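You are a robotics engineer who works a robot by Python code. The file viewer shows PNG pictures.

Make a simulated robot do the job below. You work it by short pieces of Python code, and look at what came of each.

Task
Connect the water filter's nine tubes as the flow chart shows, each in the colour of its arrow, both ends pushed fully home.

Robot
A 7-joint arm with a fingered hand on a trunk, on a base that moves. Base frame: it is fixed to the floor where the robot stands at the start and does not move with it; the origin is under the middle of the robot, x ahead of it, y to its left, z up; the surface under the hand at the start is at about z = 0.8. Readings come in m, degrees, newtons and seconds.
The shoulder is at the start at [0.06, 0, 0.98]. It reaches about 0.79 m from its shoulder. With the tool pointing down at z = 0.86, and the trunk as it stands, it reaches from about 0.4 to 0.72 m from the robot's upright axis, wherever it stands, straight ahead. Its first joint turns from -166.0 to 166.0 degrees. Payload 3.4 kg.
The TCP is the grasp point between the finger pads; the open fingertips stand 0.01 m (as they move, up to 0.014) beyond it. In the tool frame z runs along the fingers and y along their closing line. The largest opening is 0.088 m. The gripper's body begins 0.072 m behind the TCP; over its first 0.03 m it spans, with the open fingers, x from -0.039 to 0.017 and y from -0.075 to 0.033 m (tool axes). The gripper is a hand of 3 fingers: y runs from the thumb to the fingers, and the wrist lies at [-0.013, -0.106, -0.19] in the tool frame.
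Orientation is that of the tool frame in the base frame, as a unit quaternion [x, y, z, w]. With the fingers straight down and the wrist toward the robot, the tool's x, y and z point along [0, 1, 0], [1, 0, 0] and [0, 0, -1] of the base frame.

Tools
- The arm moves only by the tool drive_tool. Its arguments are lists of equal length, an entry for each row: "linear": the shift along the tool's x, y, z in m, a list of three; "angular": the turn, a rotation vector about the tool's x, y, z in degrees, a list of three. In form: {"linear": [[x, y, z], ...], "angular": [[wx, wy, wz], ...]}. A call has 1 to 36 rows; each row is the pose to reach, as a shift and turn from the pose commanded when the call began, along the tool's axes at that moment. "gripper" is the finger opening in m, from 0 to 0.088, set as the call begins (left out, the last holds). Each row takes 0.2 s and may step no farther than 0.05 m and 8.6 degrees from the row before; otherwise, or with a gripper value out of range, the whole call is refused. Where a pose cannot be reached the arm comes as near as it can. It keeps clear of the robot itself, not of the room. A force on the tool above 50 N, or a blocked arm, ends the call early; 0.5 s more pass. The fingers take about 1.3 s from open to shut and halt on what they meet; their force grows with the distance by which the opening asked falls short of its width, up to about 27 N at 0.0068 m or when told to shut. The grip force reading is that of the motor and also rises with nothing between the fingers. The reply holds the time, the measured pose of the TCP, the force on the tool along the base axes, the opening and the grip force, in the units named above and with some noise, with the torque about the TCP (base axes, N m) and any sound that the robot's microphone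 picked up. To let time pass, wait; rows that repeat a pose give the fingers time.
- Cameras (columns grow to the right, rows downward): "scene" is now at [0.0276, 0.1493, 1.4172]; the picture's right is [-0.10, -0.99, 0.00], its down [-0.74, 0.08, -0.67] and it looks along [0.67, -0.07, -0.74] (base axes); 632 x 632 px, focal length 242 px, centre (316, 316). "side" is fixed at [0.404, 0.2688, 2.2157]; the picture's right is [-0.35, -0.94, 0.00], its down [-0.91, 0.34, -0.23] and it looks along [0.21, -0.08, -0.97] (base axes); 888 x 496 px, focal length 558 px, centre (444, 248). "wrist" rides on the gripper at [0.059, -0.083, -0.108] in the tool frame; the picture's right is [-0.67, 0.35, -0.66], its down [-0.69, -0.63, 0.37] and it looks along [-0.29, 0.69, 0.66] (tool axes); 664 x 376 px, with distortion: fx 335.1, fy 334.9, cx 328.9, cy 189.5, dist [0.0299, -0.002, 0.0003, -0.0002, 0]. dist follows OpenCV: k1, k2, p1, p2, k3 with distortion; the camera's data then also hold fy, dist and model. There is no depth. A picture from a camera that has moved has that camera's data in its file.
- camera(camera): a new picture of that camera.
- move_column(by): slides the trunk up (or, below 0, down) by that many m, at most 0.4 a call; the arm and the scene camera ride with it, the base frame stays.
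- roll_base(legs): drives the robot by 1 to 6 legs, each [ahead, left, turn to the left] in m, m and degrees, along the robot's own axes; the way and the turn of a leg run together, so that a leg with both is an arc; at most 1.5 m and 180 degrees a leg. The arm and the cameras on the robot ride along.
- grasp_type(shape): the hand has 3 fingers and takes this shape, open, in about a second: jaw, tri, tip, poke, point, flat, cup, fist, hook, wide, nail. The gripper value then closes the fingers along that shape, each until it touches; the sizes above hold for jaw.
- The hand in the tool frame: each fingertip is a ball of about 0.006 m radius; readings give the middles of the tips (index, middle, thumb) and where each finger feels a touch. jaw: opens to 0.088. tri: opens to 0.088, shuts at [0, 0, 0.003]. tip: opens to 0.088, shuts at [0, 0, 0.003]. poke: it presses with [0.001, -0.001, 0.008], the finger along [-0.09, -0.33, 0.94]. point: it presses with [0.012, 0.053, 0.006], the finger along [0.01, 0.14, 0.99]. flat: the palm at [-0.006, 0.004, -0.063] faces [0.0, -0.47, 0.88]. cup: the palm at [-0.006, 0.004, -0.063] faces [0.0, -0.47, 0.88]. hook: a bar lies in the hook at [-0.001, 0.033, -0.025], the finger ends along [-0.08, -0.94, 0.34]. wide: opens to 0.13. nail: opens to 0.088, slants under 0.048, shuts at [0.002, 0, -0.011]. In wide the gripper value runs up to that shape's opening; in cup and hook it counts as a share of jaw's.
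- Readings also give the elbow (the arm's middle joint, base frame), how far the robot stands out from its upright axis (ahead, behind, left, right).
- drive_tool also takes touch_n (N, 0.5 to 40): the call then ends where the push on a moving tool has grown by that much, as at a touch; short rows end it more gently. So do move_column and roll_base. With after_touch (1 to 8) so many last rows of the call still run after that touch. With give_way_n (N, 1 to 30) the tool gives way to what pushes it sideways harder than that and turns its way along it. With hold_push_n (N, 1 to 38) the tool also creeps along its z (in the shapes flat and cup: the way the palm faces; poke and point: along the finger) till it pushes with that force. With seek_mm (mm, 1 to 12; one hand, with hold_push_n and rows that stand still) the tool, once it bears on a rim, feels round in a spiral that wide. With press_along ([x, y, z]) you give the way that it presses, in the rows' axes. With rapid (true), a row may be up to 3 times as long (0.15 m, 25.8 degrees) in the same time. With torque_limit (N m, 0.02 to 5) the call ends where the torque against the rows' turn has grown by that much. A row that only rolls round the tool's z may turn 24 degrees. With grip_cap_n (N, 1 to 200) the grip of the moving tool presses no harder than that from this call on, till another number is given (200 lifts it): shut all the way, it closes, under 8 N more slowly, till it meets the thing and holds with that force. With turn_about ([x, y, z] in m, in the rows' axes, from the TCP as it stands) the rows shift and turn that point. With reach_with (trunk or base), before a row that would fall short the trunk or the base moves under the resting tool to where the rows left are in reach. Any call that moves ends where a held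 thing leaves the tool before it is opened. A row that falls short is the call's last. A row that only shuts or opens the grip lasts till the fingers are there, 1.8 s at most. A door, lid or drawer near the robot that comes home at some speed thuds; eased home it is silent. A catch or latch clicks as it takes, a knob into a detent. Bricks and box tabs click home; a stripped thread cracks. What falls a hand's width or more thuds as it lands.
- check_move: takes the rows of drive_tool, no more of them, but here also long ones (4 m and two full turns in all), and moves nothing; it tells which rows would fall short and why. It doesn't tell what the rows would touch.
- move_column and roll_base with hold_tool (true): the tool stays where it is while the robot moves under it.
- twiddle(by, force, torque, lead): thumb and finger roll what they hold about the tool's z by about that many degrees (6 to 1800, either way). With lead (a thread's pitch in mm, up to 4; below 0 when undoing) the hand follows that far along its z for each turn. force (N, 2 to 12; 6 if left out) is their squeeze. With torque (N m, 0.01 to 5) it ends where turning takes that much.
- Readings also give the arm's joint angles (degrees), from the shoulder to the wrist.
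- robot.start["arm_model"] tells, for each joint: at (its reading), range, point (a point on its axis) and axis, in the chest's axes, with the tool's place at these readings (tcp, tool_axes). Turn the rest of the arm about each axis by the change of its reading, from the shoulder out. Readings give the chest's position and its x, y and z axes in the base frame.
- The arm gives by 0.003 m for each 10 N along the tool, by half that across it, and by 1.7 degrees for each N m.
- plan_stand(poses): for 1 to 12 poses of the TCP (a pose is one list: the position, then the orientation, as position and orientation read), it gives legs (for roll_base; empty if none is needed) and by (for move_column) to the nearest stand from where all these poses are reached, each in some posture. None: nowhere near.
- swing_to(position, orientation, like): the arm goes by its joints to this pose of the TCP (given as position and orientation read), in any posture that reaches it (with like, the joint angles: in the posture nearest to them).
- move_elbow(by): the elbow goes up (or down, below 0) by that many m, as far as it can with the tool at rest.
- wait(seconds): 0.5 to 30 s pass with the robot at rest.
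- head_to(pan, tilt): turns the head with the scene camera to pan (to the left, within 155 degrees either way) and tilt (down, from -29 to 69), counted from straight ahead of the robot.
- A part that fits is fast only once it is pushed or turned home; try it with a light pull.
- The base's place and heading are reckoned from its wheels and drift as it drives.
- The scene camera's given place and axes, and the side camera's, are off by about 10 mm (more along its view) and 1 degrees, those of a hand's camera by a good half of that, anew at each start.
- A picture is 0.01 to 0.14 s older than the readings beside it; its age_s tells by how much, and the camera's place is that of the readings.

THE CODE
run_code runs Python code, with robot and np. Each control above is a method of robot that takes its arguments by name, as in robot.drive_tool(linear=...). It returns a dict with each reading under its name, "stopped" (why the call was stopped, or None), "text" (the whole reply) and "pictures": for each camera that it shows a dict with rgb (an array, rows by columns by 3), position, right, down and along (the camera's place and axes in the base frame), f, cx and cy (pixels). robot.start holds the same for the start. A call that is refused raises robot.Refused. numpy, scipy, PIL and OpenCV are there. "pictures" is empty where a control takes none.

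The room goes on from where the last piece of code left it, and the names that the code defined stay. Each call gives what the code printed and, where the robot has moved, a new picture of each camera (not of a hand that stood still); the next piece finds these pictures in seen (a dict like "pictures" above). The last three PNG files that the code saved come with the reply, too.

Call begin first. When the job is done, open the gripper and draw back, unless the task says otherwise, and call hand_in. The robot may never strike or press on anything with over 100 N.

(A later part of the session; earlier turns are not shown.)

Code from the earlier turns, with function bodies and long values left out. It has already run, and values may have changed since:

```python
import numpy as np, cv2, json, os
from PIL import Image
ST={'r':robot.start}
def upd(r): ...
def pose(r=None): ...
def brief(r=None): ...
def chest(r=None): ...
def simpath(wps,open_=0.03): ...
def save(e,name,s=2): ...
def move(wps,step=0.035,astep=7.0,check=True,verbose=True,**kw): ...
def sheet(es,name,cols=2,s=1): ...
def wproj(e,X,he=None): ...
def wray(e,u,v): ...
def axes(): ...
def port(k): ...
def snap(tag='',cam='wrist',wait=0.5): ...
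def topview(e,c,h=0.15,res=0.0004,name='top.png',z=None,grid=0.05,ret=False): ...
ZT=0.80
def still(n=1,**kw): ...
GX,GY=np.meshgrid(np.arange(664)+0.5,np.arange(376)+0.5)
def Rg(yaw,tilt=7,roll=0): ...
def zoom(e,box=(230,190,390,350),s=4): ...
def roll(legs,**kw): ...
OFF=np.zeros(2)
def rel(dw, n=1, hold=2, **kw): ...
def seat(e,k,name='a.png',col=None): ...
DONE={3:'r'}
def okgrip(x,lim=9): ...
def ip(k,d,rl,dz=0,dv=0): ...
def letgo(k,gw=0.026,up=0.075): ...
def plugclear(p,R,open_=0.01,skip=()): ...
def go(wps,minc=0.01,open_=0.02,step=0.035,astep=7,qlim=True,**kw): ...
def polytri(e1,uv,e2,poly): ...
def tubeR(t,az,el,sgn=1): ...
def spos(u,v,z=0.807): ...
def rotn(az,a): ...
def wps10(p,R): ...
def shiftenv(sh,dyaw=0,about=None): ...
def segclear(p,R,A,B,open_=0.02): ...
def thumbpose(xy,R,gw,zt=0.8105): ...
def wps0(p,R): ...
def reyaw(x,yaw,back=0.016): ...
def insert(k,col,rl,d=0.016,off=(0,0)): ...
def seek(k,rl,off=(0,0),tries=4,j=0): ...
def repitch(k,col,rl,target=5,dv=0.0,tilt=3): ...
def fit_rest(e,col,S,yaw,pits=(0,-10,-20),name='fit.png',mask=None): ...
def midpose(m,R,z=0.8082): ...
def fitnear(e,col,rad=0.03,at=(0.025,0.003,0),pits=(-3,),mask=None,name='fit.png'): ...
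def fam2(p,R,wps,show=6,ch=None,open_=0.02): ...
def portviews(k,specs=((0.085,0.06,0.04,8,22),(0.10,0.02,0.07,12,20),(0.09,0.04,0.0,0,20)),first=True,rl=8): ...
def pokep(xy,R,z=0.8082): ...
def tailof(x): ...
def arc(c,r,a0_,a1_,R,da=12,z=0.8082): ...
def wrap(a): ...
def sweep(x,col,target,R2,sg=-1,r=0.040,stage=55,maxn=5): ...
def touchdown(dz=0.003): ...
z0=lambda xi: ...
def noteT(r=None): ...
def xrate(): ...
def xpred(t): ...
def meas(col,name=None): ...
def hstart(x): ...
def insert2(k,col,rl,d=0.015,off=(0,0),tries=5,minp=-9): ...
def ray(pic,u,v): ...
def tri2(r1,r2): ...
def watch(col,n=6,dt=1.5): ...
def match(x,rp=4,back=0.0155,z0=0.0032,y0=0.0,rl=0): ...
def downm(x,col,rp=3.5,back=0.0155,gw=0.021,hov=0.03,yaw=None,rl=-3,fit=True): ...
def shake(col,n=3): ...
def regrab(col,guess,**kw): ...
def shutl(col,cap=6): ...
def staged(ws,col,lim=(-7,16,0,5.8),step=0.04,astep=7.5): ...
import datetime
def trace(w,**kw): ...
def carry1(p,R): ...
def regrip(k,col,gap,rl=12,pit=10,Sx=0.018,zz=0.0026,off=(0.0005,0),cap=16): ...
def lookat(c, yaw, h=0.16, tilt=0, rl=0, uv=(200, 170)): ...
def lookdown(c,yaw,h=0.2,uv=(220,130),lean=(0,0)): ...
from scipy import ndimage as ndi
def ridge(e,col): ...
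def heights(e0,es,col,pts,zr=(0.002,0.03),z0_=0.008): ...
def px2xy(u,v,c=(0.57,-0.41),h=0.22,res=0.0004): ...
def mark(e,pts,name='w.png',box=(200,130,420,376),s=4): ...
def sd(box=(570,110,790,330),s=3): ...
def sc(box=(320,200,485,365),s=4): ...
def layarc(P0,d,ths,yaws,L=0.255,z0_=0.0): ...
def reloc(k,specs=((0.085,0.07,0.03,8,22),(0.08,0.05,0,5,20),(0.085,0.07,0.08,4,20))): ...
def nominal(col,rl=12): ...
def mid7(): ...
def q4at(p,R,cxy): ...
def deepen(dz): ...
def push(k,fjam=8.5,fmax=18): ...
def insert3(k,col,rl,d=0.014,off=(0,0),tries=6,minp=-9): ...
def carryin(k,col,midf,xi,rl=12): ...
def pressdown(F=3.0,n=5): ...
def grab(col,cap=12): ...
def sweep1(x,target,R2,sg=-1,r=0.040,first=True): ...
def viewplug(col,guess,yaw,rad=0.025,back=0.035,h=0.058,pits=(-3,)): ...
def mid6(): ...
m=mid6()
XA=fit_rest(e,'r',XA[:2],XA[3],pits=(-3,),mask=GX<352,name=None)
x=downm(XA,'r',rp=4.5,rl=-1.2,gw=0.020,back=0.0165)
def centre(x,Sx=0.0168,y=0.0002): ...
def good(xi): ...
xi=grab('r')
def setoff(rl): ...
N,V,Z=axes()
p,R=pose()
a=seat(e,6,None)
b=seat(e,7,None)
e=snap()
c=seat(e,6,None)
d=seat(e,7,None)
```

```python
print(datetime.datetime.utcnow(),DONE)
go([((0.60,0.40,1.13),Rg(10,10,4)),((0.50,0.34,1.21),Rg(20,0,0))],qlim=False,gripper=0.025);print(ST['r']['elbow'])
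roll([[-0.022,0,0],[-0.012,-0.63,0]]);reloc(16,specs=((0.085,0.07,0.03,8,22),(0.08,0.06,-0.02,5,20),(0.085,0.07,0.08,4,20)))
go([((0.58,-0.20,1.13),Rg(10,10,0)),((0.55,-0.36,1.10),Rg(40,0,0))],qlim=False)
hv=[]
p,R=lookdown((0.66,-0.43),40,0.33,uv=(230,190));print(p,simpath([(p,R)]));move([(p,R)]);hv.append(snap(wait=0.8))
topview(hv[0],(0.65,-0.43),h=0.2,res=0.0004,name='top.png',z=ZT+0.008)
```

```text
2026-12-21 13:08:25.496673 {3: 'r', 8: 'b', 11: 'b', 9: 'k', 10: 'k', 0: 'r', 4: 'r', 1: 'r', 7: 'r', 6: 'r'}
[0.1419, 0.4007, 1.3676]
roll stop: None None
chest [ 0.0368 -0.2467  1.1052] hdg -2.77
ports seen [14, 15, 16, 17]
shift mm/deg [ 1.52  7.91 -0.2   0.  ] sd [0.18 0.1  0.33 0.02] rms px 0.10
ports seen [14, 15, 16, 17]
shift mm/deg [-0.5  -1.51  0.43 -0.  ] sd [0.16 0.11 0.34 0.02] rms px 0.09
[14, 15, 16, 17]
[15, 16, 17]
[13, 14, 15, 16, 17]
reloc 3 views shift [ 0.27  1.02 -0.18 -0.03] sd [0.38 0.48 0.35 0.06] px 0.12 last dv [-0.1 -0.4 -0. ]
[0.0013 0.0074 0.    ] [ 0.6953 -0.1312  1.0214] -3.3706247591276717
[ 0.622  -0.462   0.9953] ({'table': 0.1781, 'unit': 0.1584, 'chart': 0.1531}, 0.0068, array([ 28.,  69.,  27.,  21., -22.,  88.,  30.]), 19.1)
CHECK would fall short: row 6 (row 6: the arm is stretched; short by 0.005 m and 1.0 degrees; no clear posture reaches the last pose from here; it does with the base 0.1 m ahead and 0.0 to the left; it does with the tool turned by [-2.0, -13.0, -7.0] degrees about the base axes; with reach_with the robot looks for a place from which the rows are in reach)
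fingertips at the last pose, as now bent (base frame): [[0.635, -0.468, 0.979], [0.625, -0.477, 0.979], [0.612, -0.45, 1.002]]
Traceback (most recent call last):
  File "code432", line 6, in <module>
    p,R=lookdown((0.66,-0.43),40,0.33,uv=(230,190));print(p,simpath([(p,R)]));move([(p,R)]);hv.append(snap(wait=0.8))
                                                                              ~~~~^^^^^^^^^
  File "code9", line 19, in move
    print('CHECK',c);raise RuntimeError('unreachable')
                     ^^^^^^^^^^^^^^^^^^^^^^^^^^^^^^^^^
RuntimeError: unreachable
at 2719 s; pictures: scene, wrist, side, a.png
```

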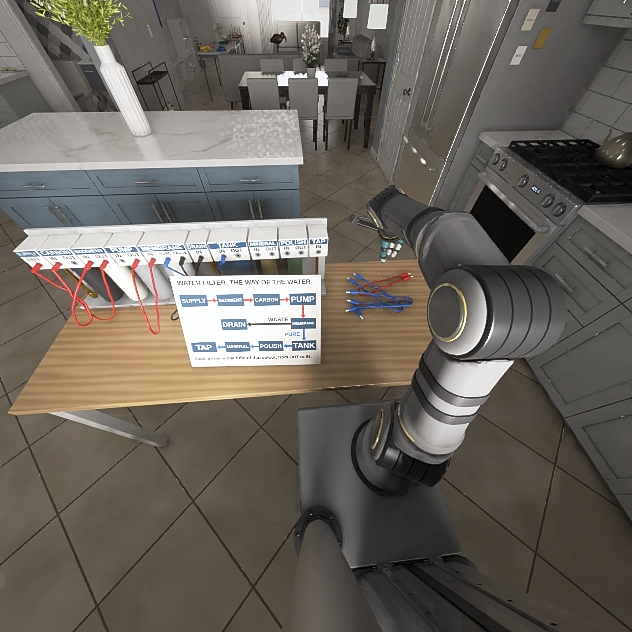

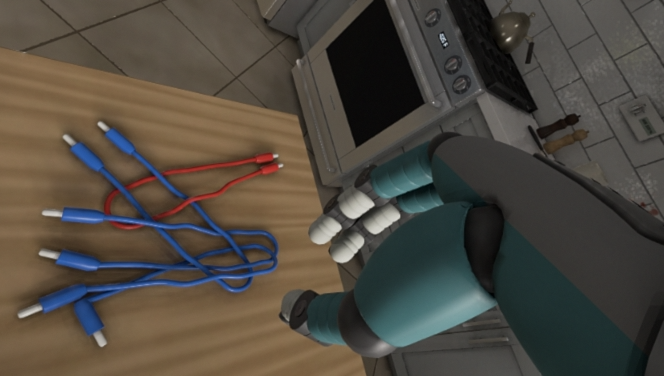

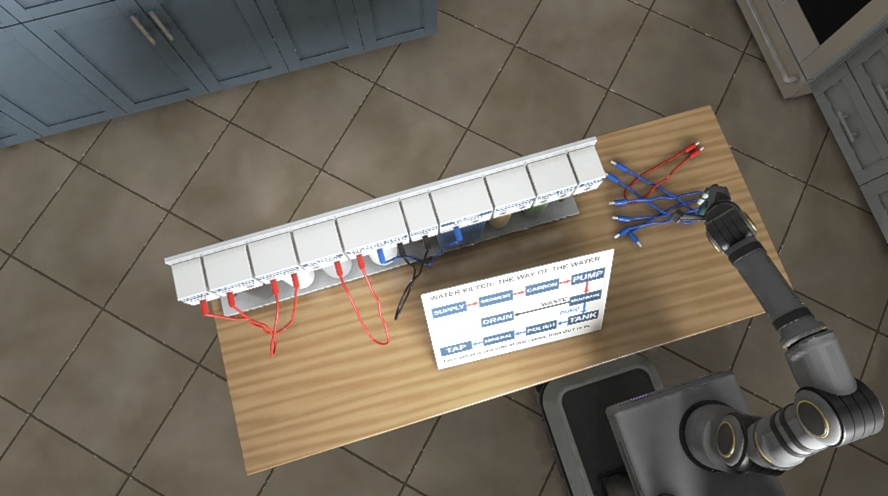

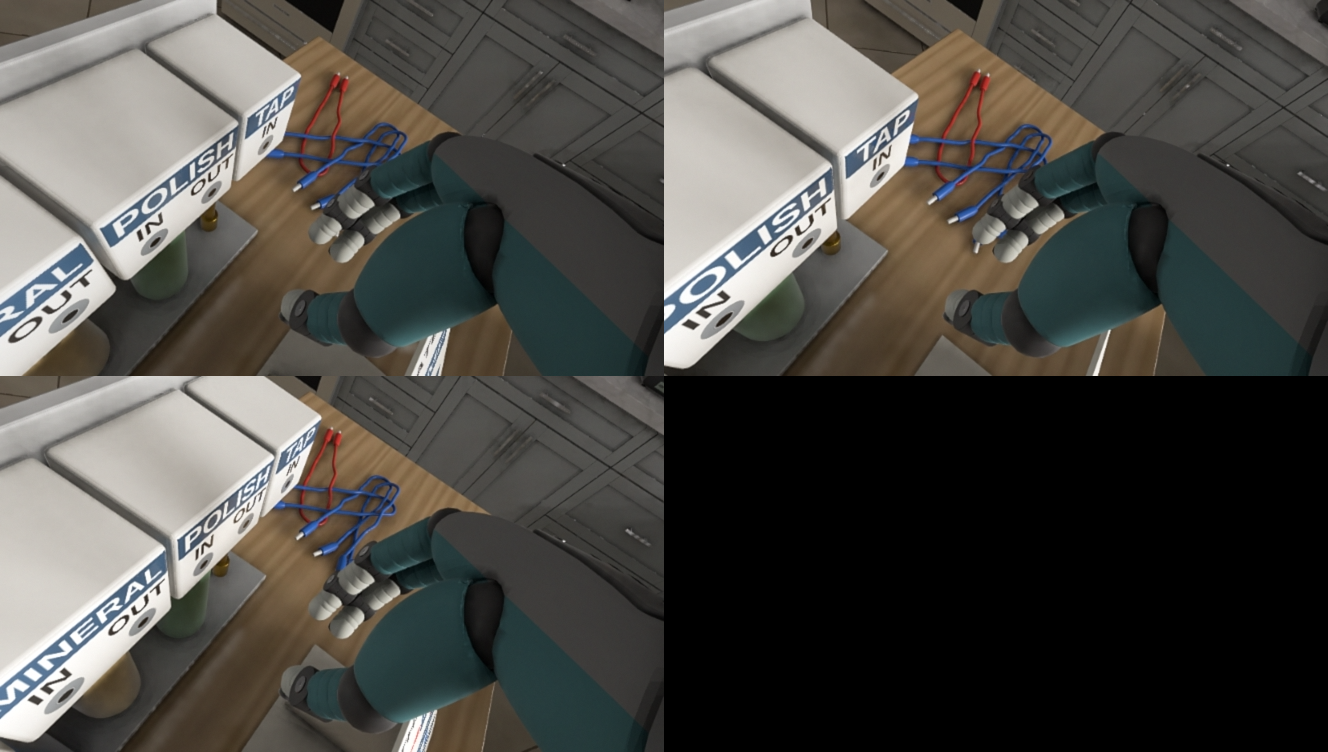

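```python
hv=[snap()]
p,R=lookdown((0.65,-0.44),40,0.33,uv=(230,190),lean=(0.2,0));move([(p,R)]);hv.append(snap(wait=0.8))
p,R=lookdown((0.61,-0.51),40,0.19,uv=(200,160),lean=(0.2,0));move([(p,R)]);hv.append(snap(wait=0.8))
p,R=lookat((0.61,-0.52),40,0.22,uv=(230,170));move([(p,R)]);hv.append(snap(wait=0.8))
topview(hv[1],(0.65,-0.43),h=0.2,res=0.0004,name='top.png',z=ZT+0.008);sheet(hv[2:],'w.png',1,1.6)
```

```text
t 2720.7 p [ 0.5796 -0.4788  0.9827] x [0.712 0.665 0.223] z [-0.177  0.478 -0.86 ] F [0.1, 0.2, 0.3] w 0.0245 gf 0.0 q [46.6, 48.2, 31.0, 65.4, -15.4, 58.7, 24.6] stop None
t 2723.8 p [ 0.5507 -0.5528  0.8522] x [0.722 0.685 0.099] z [-0.257  0.398 -0.881] F [0.2, 0.4, 0.6] w 0.0245 gf 0.1 q [46.1, 64.6, 22.8, 57.6, -20.6, 51.0, 18.4] stop None
t 2726.2 p [ 0.5332 -0.5093  0.8701] x [0.77  0.638 0.004] z [ 0.004  0.001 -1.   ] F [-0.2, -0.1, 0.4] w 0.0245 gf 0.1 q [7.3, 40.7, -20.7, 104.4, -42.0, 4.6, 69.2] stop None
at 2727 s; pictures: scene, wrist, side, top.png, w.png
```

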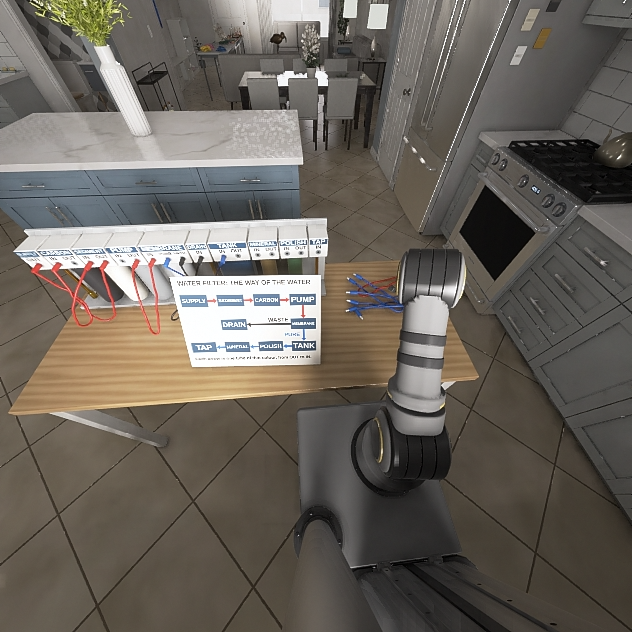

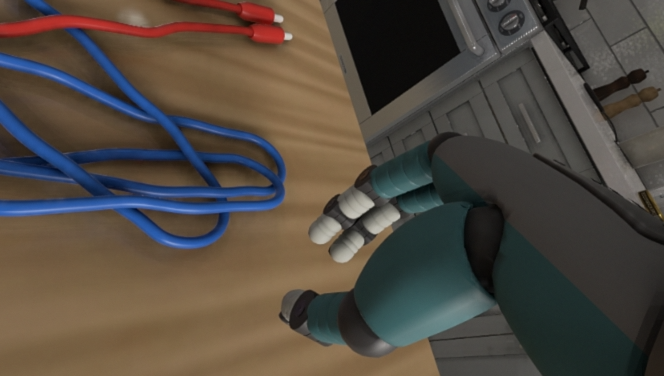

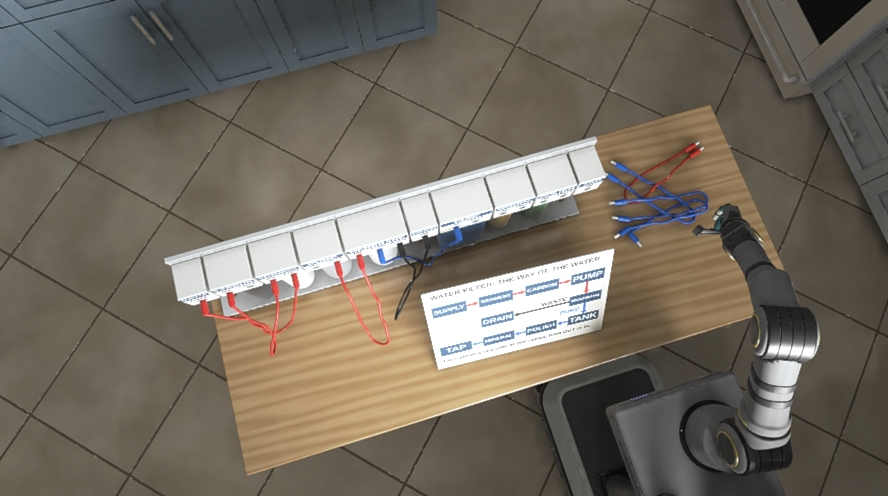

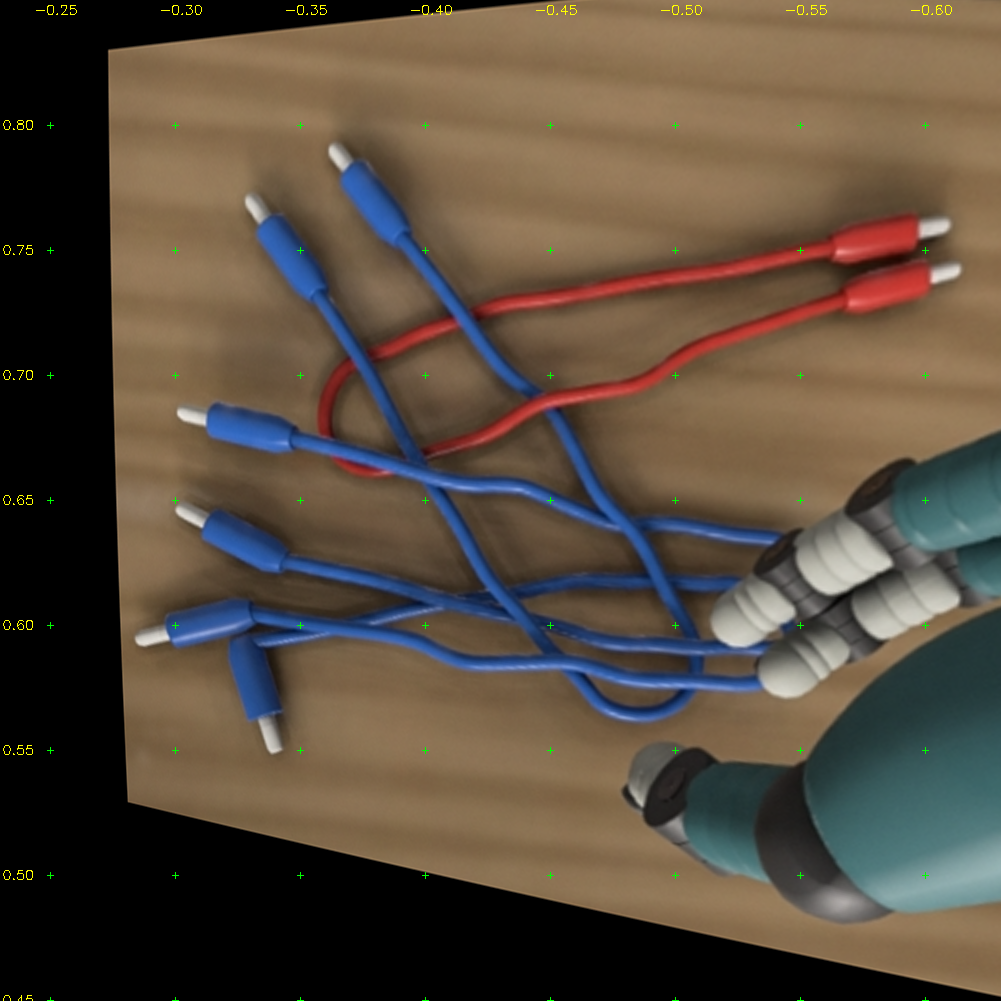

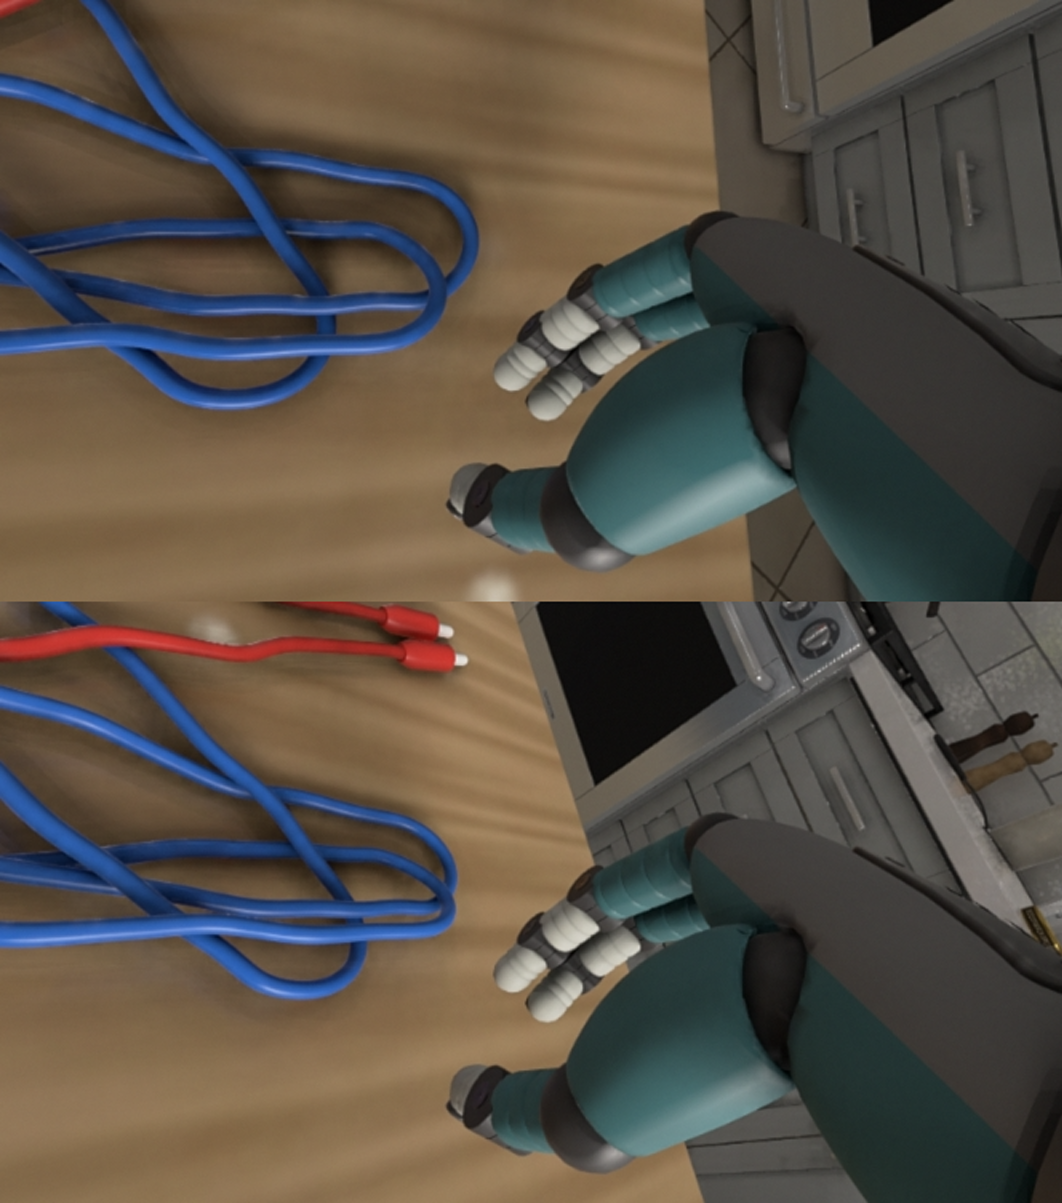

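```python
cp,cR=chest();nominal('b')
def test(k,cxy,pick,yaw,mids):
    ch=(np.r_[cxy,1.105],cR);p=np.r_[pick,0.81];R=Rg(yaw,4,0)
    w=[(p+[0,0,0.01],R)]+[(a,Rg(y,4,r_)) for a,y,r_ in mids]+[ip(k,0.045,12,0.008),ip(k,-0.018,12)]
    print('--',k,cxy,pick,yaw);return fam2(p,R,w,show=2,ch=ch)
t0=__import__('time').time()
test(12,(0.075,0.0),(0.49,-0.28),-135,[((0.50,-0.30,0.86),-105,0),((0.53,-0.31,0.97),-70,0),((0.58,-0.24,1.08),-35,4),((0.62,-0.06,1.09),-5,10)])
test(12,(0.075,0.0),(0.60,-0.33),0,[((0.60,-0.32,0.88),0,0),((0.60,-0.28,1.0),0,4),((0.61,-0.2,1.07),0,8),((0.625,-0.06,1.07),-3,10)])
test(15,(0.06,-0.15),(0.50,-0.38),-125,[((0.51,-0.39,0.86),-100,0),((0.54,-0.36,0.97),-65,0),((0.59,-0.25,1.06),-25,6)])
test(17,(0.05,-0.2),(0.52,-0.44),-120,[((0.53,-0.44,0.86),-95,0),((0.56,-0.39,0.97),-60,0),((0.60,-0.30,1.05),-25,6)])
print(__import__('time').time()-t0)
```

```text
-- 12 (0.075, 0.0) (0.49, -0.28) -135
10.3 [  43.   86.   31.   32.  153. -104.   17.] -> [ -5.  63.  44.  33. 118. -99. -61.] step 16 marg 8 chart 0.030 em 0.0002
11.7 [  47.   90.   49.   32.  136. -106.   21.] -> [  -2.   67.   57.   33.  105. -103.  -60.] step 16 marg 5 chart 0.034 em 0.0002
-- 12 (0.075, 0.0) (0.6, -0.33) 0
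23.5 [ 20.  63.  -6.  72. -50.  35. 106.] -> [-14.  60.  13.  33. -36.  94. 114.] step 16 marg 21 chart -0.041 em 0.0001
23.6 [ 11.  65. -21.  72. -29.  31.  95.] -> [-20.  59.  -6.  33. -20.  92. 110.] step 16 marg 23 chart -0.052 em 0.0001
-- 15 (0.06, -0.15) (0.5, -0.38) -125
10.0 [  37.   82.   31.   40.  152. -100.   17.] -> [  -5.   65.   45.   29.  116. -100.  -64.] step 18 marg 11 chart 0.036 em 0.0001
12.0 [  43.   87.   49.   40.  135. -104.   22.] -> [  -3.   68.   59.   29.  102. -103.  -63.] step 18 marg 6 chart 0.036 em 0.0002
-- 17 (0.05, -0.2) (0.52, -0.44) -120
9.37583303451538
at 2727 s; pictures: none, as the robot has not moved
```

```python
def pt(e1,uv,e2,poly,s=1.6,o2=(0,0)):
    return polytri(e1,(uv[0]/s,uv[1]/s),e2,[((a-o2[0])/s,(b-o2[1])/s) for a,b in poly])
poly=[(100,932),(170,925),(230,925),(280,933),(340,933),(400,931),(430,930),(448,920),(448,900),(430,880),(400,860),(370,854),(300,851)]
for uv in((230,350),(300,347),(350,346),(385,345),(410,336),(430,318),(437,290),(425,262),(400,240),(360,230)): print(uv,pt(hv[2],uv,hv[3],poly,o2=(0,601.6)))
poly=[(160,890),(230,907),(300,910),(360,909),(420,907),(440,905)]
for uv in((260,305),(350,304),(400,301)): print('B2c',uv,pt(hv[2],uv,hv[3],poly,o2=(0,601.6)))
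Image.fromarray(np.hstack([zoom(hv[2],(170,90,330,250),4),zoom(hv[3],(170,100,330,260),4)])).save('a.png')
```

```text
(230, 350) (array([ 0.5789, -0.4834,  0.8253]), np.float64(0.0))
(300, 347) (array([ 0.5764, -0.5021,  0.8655]), np.float64(0.0))
(350, 346) (array([ 0.5761, -0.5127,  0.8557]), np.float64(0.0))
(385, 345) (array([ 0.5761, -0.5224,  0.8421]), np.float64(0.0))
(410, 336) (array([ 0.5787, -0.5318,  0.8253]), np.float64(0.0))
(430, 318) (array([ 0.5861, -0.544 ,  0.7959]), np.float64(0.1))
(437, 290) (array([ 0.6026, -0.5577,  0.7469]), np.float64(0.0))
(425, 262) (array([ 0.6041, -0.5408,  0.8118]), np.float64(0.1))
(400, 240) (array([ 0.6125, -0.5334,  0.809 ]), np.float64(0.1))
(360, 230) (array([ 0.675 , -0.5396,  0.5686]), np.float64(0.1))
B2c (260, 305) (array([ 0.5927, -0.4898,  0.809 ]), np.float64(0.1))
B2c (350, 304) (array([ 0.5912, -0.5158,  0.8111]), np.float64(0.1))
B2c (400, 301) (array([ 0.5914, -0.5317,  0.8104]), np.float64(0.1))
at 2727 s; pictures: a.png
```

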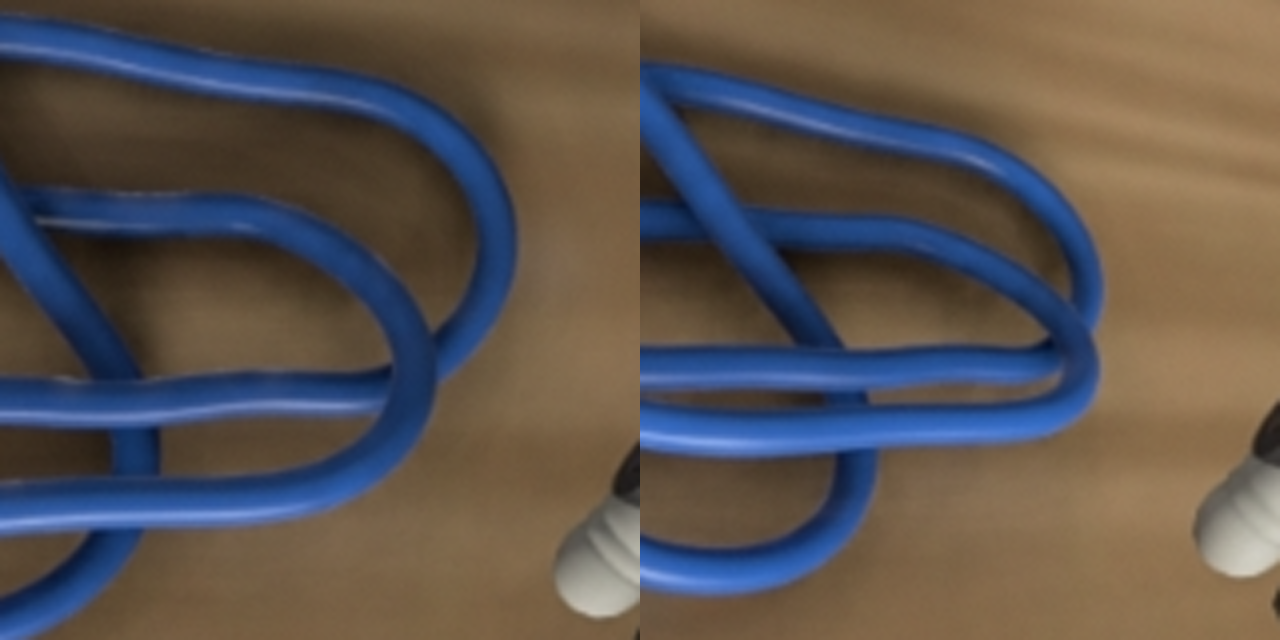

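```python
upd(robot.grasp_type(shape='tip'));still(4,gripper=0.010,grip_cap_n=6)
Rr=Rg(90,0,0);go([((0.565,-0.545,0.862),Rr)],qlim=False);e=snap();brief()
def rayz(e,uv,z):
    o,d=wray(e,*uv);return o+d*(z-o[2])/d[2]
def heights2(e0,uvs,e1,col,zr=(0.002,0.035)):
    Rm=ridge(e1,col);out=[]
    for uv in uvs:
        zs=np.arange(zr[0],zr[1],0.0005);P=np.array([rayz(e0,uv,ZT+z) for z in zs]);q=wproj(e1,P);v=ndi.map_coordinates(Rm,[q[:,1]*3-0.5,q[:,0]*3-0.5],order=1)
        pk=[i for i in range(1,len(v)-1) if v[i]>=v[i-1] and v[i]>v[i+1] and v[i]>1.5];print(uv,[(P[i].round(4).tolist(),round(float(v[i]),1)) for i in pk])
heights2(hv[2],[(u/1.6,v/1.6) for u,v in((230,350),(300,347),(350,346),(385,345),(410,336),(350,304),(400,301))],e,'b');save(e,'w.png',1.5)
```

```text
t 2733.0 p [ 0.5652 -0.5454  0.8625] x [-0.001  1.     0.   ] z [ 0.  0. -1.] F [0.0, 0.4, -0.7] w 0.0096 gf 0.0 q [74.9, 71.0, 58.8, 81.5, -54.3, 27.8, -14.6] stop None
(143.75, 218.75) [([0.5788, -0.4837, 0.8275], 10.6)]
(187.5, 216.875) [([0.578, -0.5009, 0.828], 10.9)]
(218.75, 216.25) [([0.5771, -0.5141, 0.8285], 9.8)]
(240.625, 215.625) [([0.5765, -0.5237, 0.8295], 9.6)]
(256.25, 210.0) [([0.5787, -0.5315, 0.827], 7.8)]
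(218.75, 190.0) [([0.5918, -0.516, 0.806], 9.7)]
(250.0, 188.125) [([0.5919, -0.5323, 0.8055], 9.2)]
at 2733 s; pictures: scene, wrist, side, w.png
```

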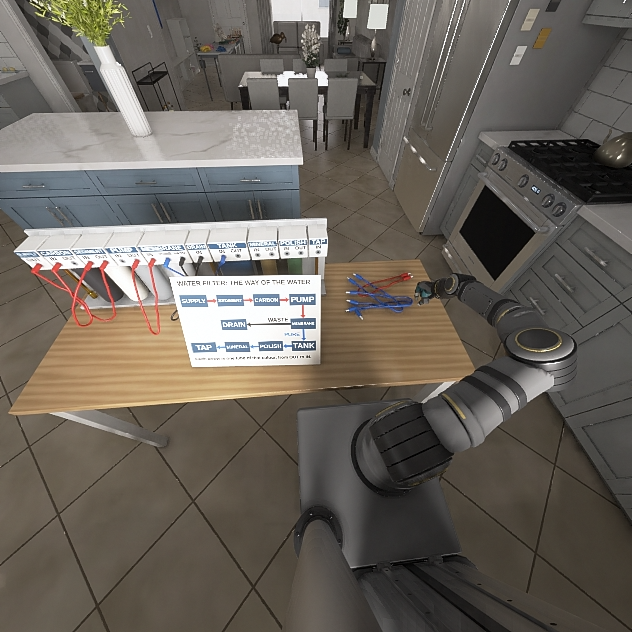

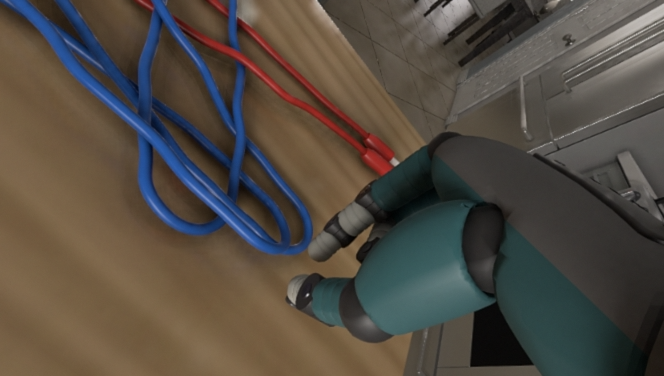

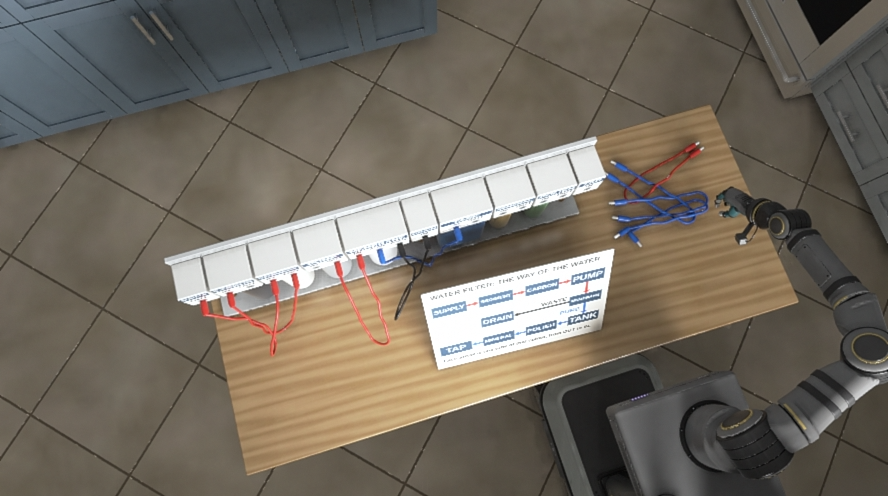

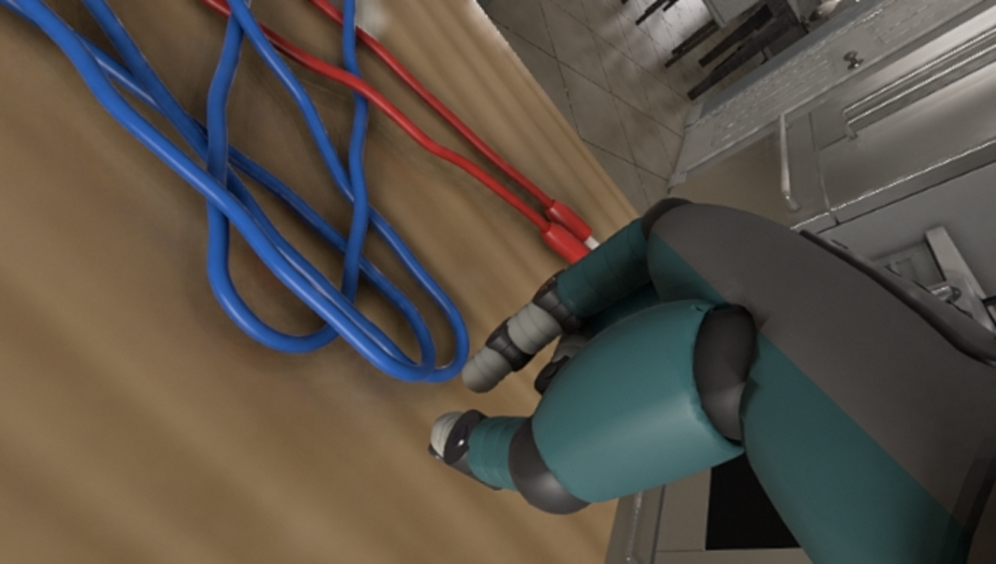

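```python
still(2,gripper=0.014)
pg=np.array([0.5762,-0.521,0.8225])
move([(pg+[0,0,0.025],Rr)],verbose=False)
r=move([(pg,Rr)],step=0.004,touch_n=3);e1=snap();print(r.get('touch'))
r=still(4,gripper=0.0,grip_cap_n=6);print(r.get('touch'),r['width'],r['fingertips']);e2=snap()
r=move([(pg+[0.0,-0.025,0.025],Rr)],step=0.006,touch_n=4);e3=snap();print(r.get('touch'))
sheet([zoom(a,(200,130,420,376),2) for a in(e1,e2,e3)],'w.png',3)
```

```text
t 2736.1 p [ 0.5766 -0.5203  0.8236] x [-0.001  1.     0.001] z [-0.001  0.001 -1.   ] F [-0.5, -1.0, -0.9] w 0.0132 gf 0.0 q [69.9, 73.5, 54.2, 81.6, -59.5, 22.3, -7.8] stop None
None
None 0.0 [[0.0009, 0.0041, 0.0043], [-0.0072, -0.0029, -0.0459], [-0.0007, -0.008, 0.0047]]
t 2741.1 p [ 0.5761 -0.5451  0.8479] x [0.    1.    0.001] z [-0.001  0.001 -1.   ] F [-0.4, 0.8, 0.5] w 0.0 gf 5.5 q [72.7, 74.2, 58.5, 78.3, -56.4, 27.7, -14.1] stop None
None
at 2742 s; pictures: scene, wrist, side, w.png
```

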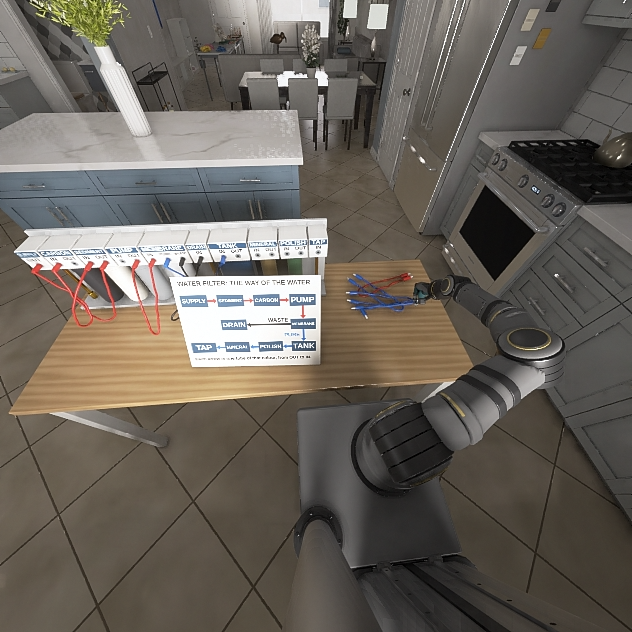

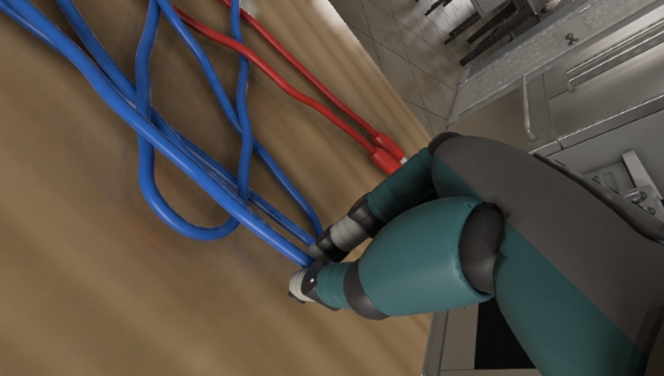

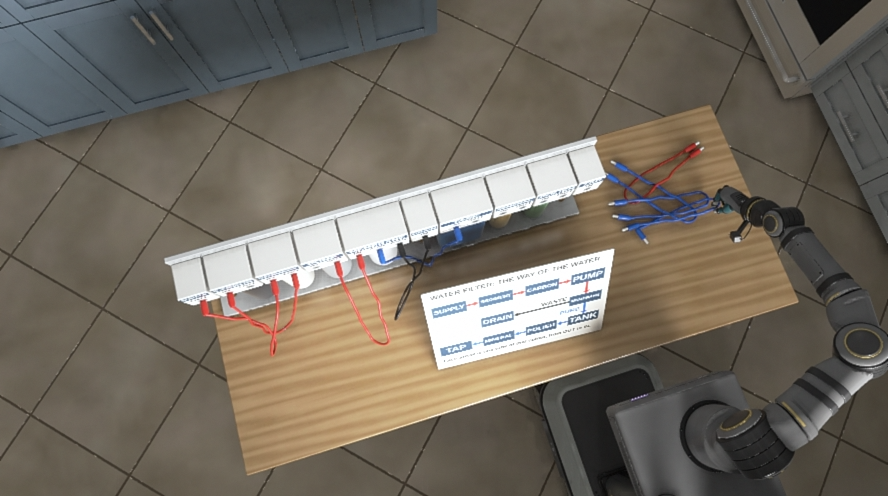

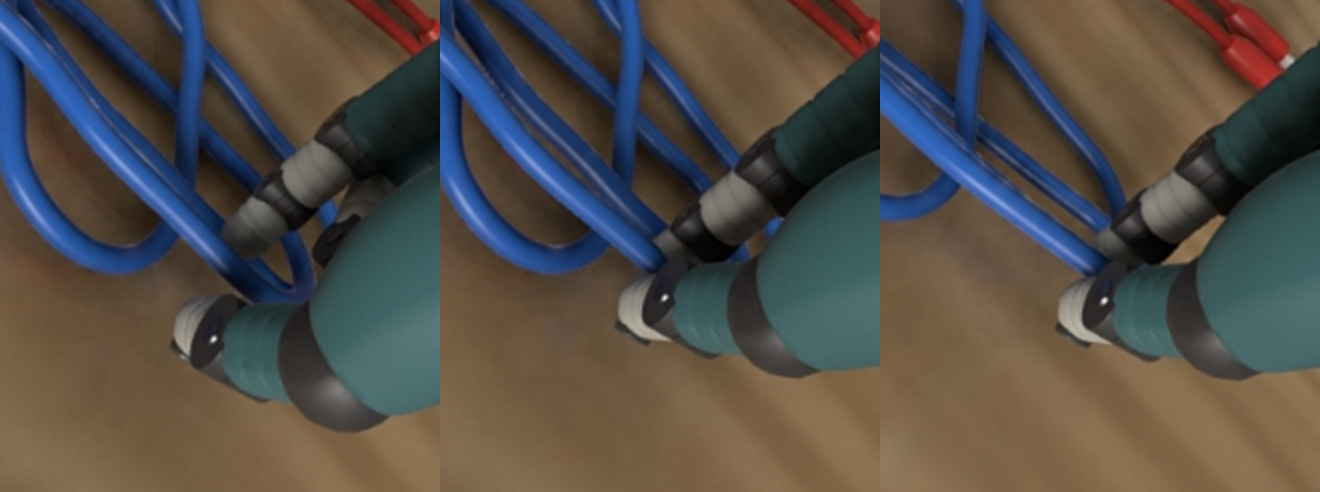

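```python
ds=[]
for t,R_ in (((0.57,-0.605,0.895),Rg(90,0,0)),((0.56,-0.62,0.975),Rg(90,-8,0))):
    r=move([(t,R_)],step=0.006,verbose=False);upd(robot.wait(seconds=0.5));ds+=[sd(),cv2.resize(snap()['pic']['rgb'][:,0:376],(660,660))]
sheet(ds,'a.png',2)
```

```text
at 2751 s; pictures: scene, wrist, side, a.png
```

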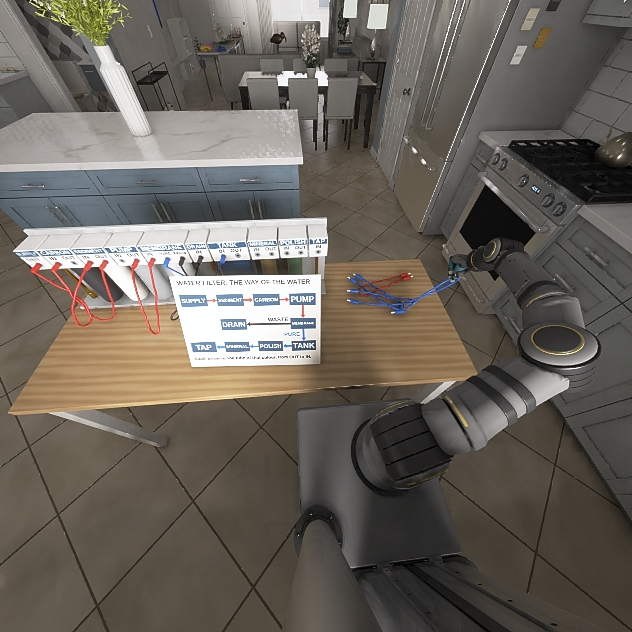

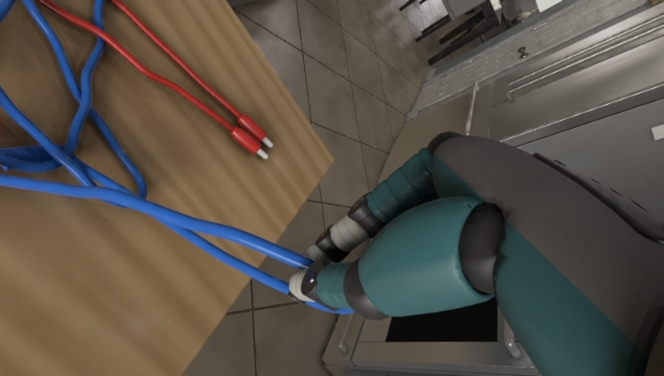

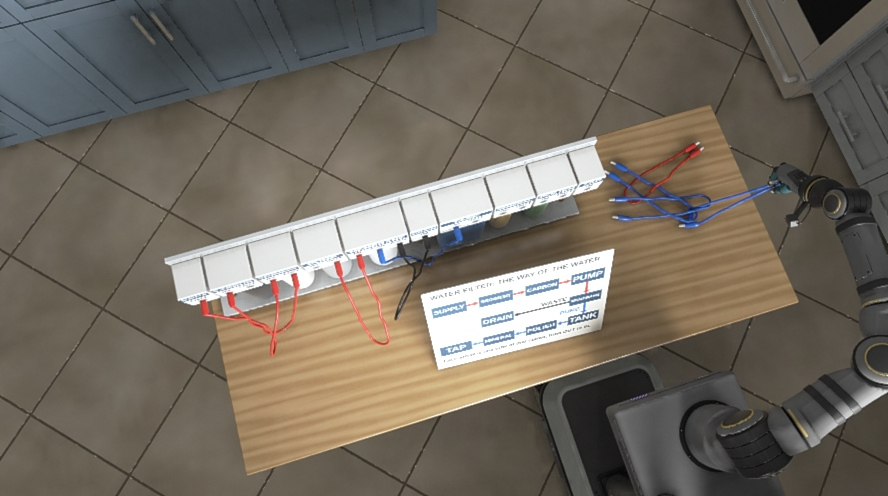

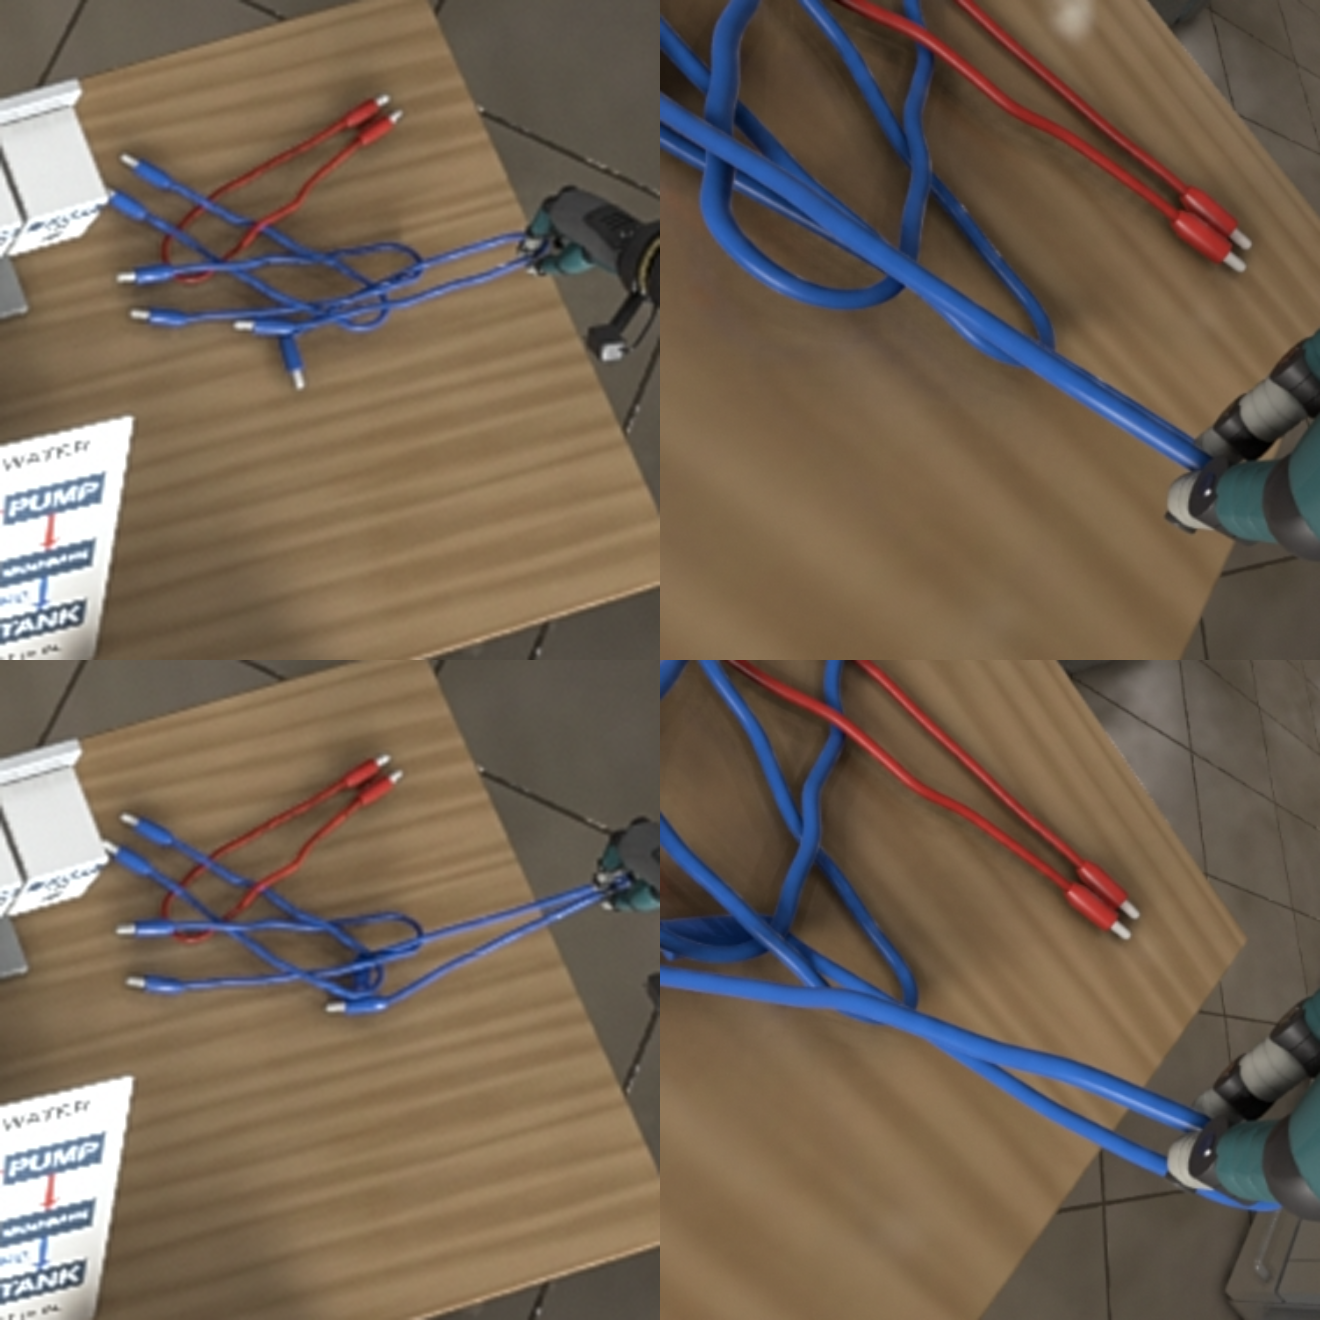

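```python
ds=[]
for t,R_ in (((0.545,-0.645,1.01),Rg(90,-12,0)),((0.535,-0.635,1.07),Rg(90,-18,0))):
    r=move([(t,R_)],step=0.005,verbose=False);upd(robot.wait(seconds=0.5));ds+=[sd((600,130,765,295),4),sc((335,240,445,350),6)]
sheet(ds,'a.png',2);brief()
```

```text
t 2757.8 p [ 0.5343 -0.634   1.0683] x [ 0.004  0.952 -0.306] z [ 0.007 -0.306 -0.952] F [0.8, 0.2, -0.2] w 0.0 gf 6.0 q [84.1, 53.1, 73.0, 74.9, -52.6, 45.3, -23.9] stop None
at 2758 s; pictures: scene, wrist, side, a.png
```

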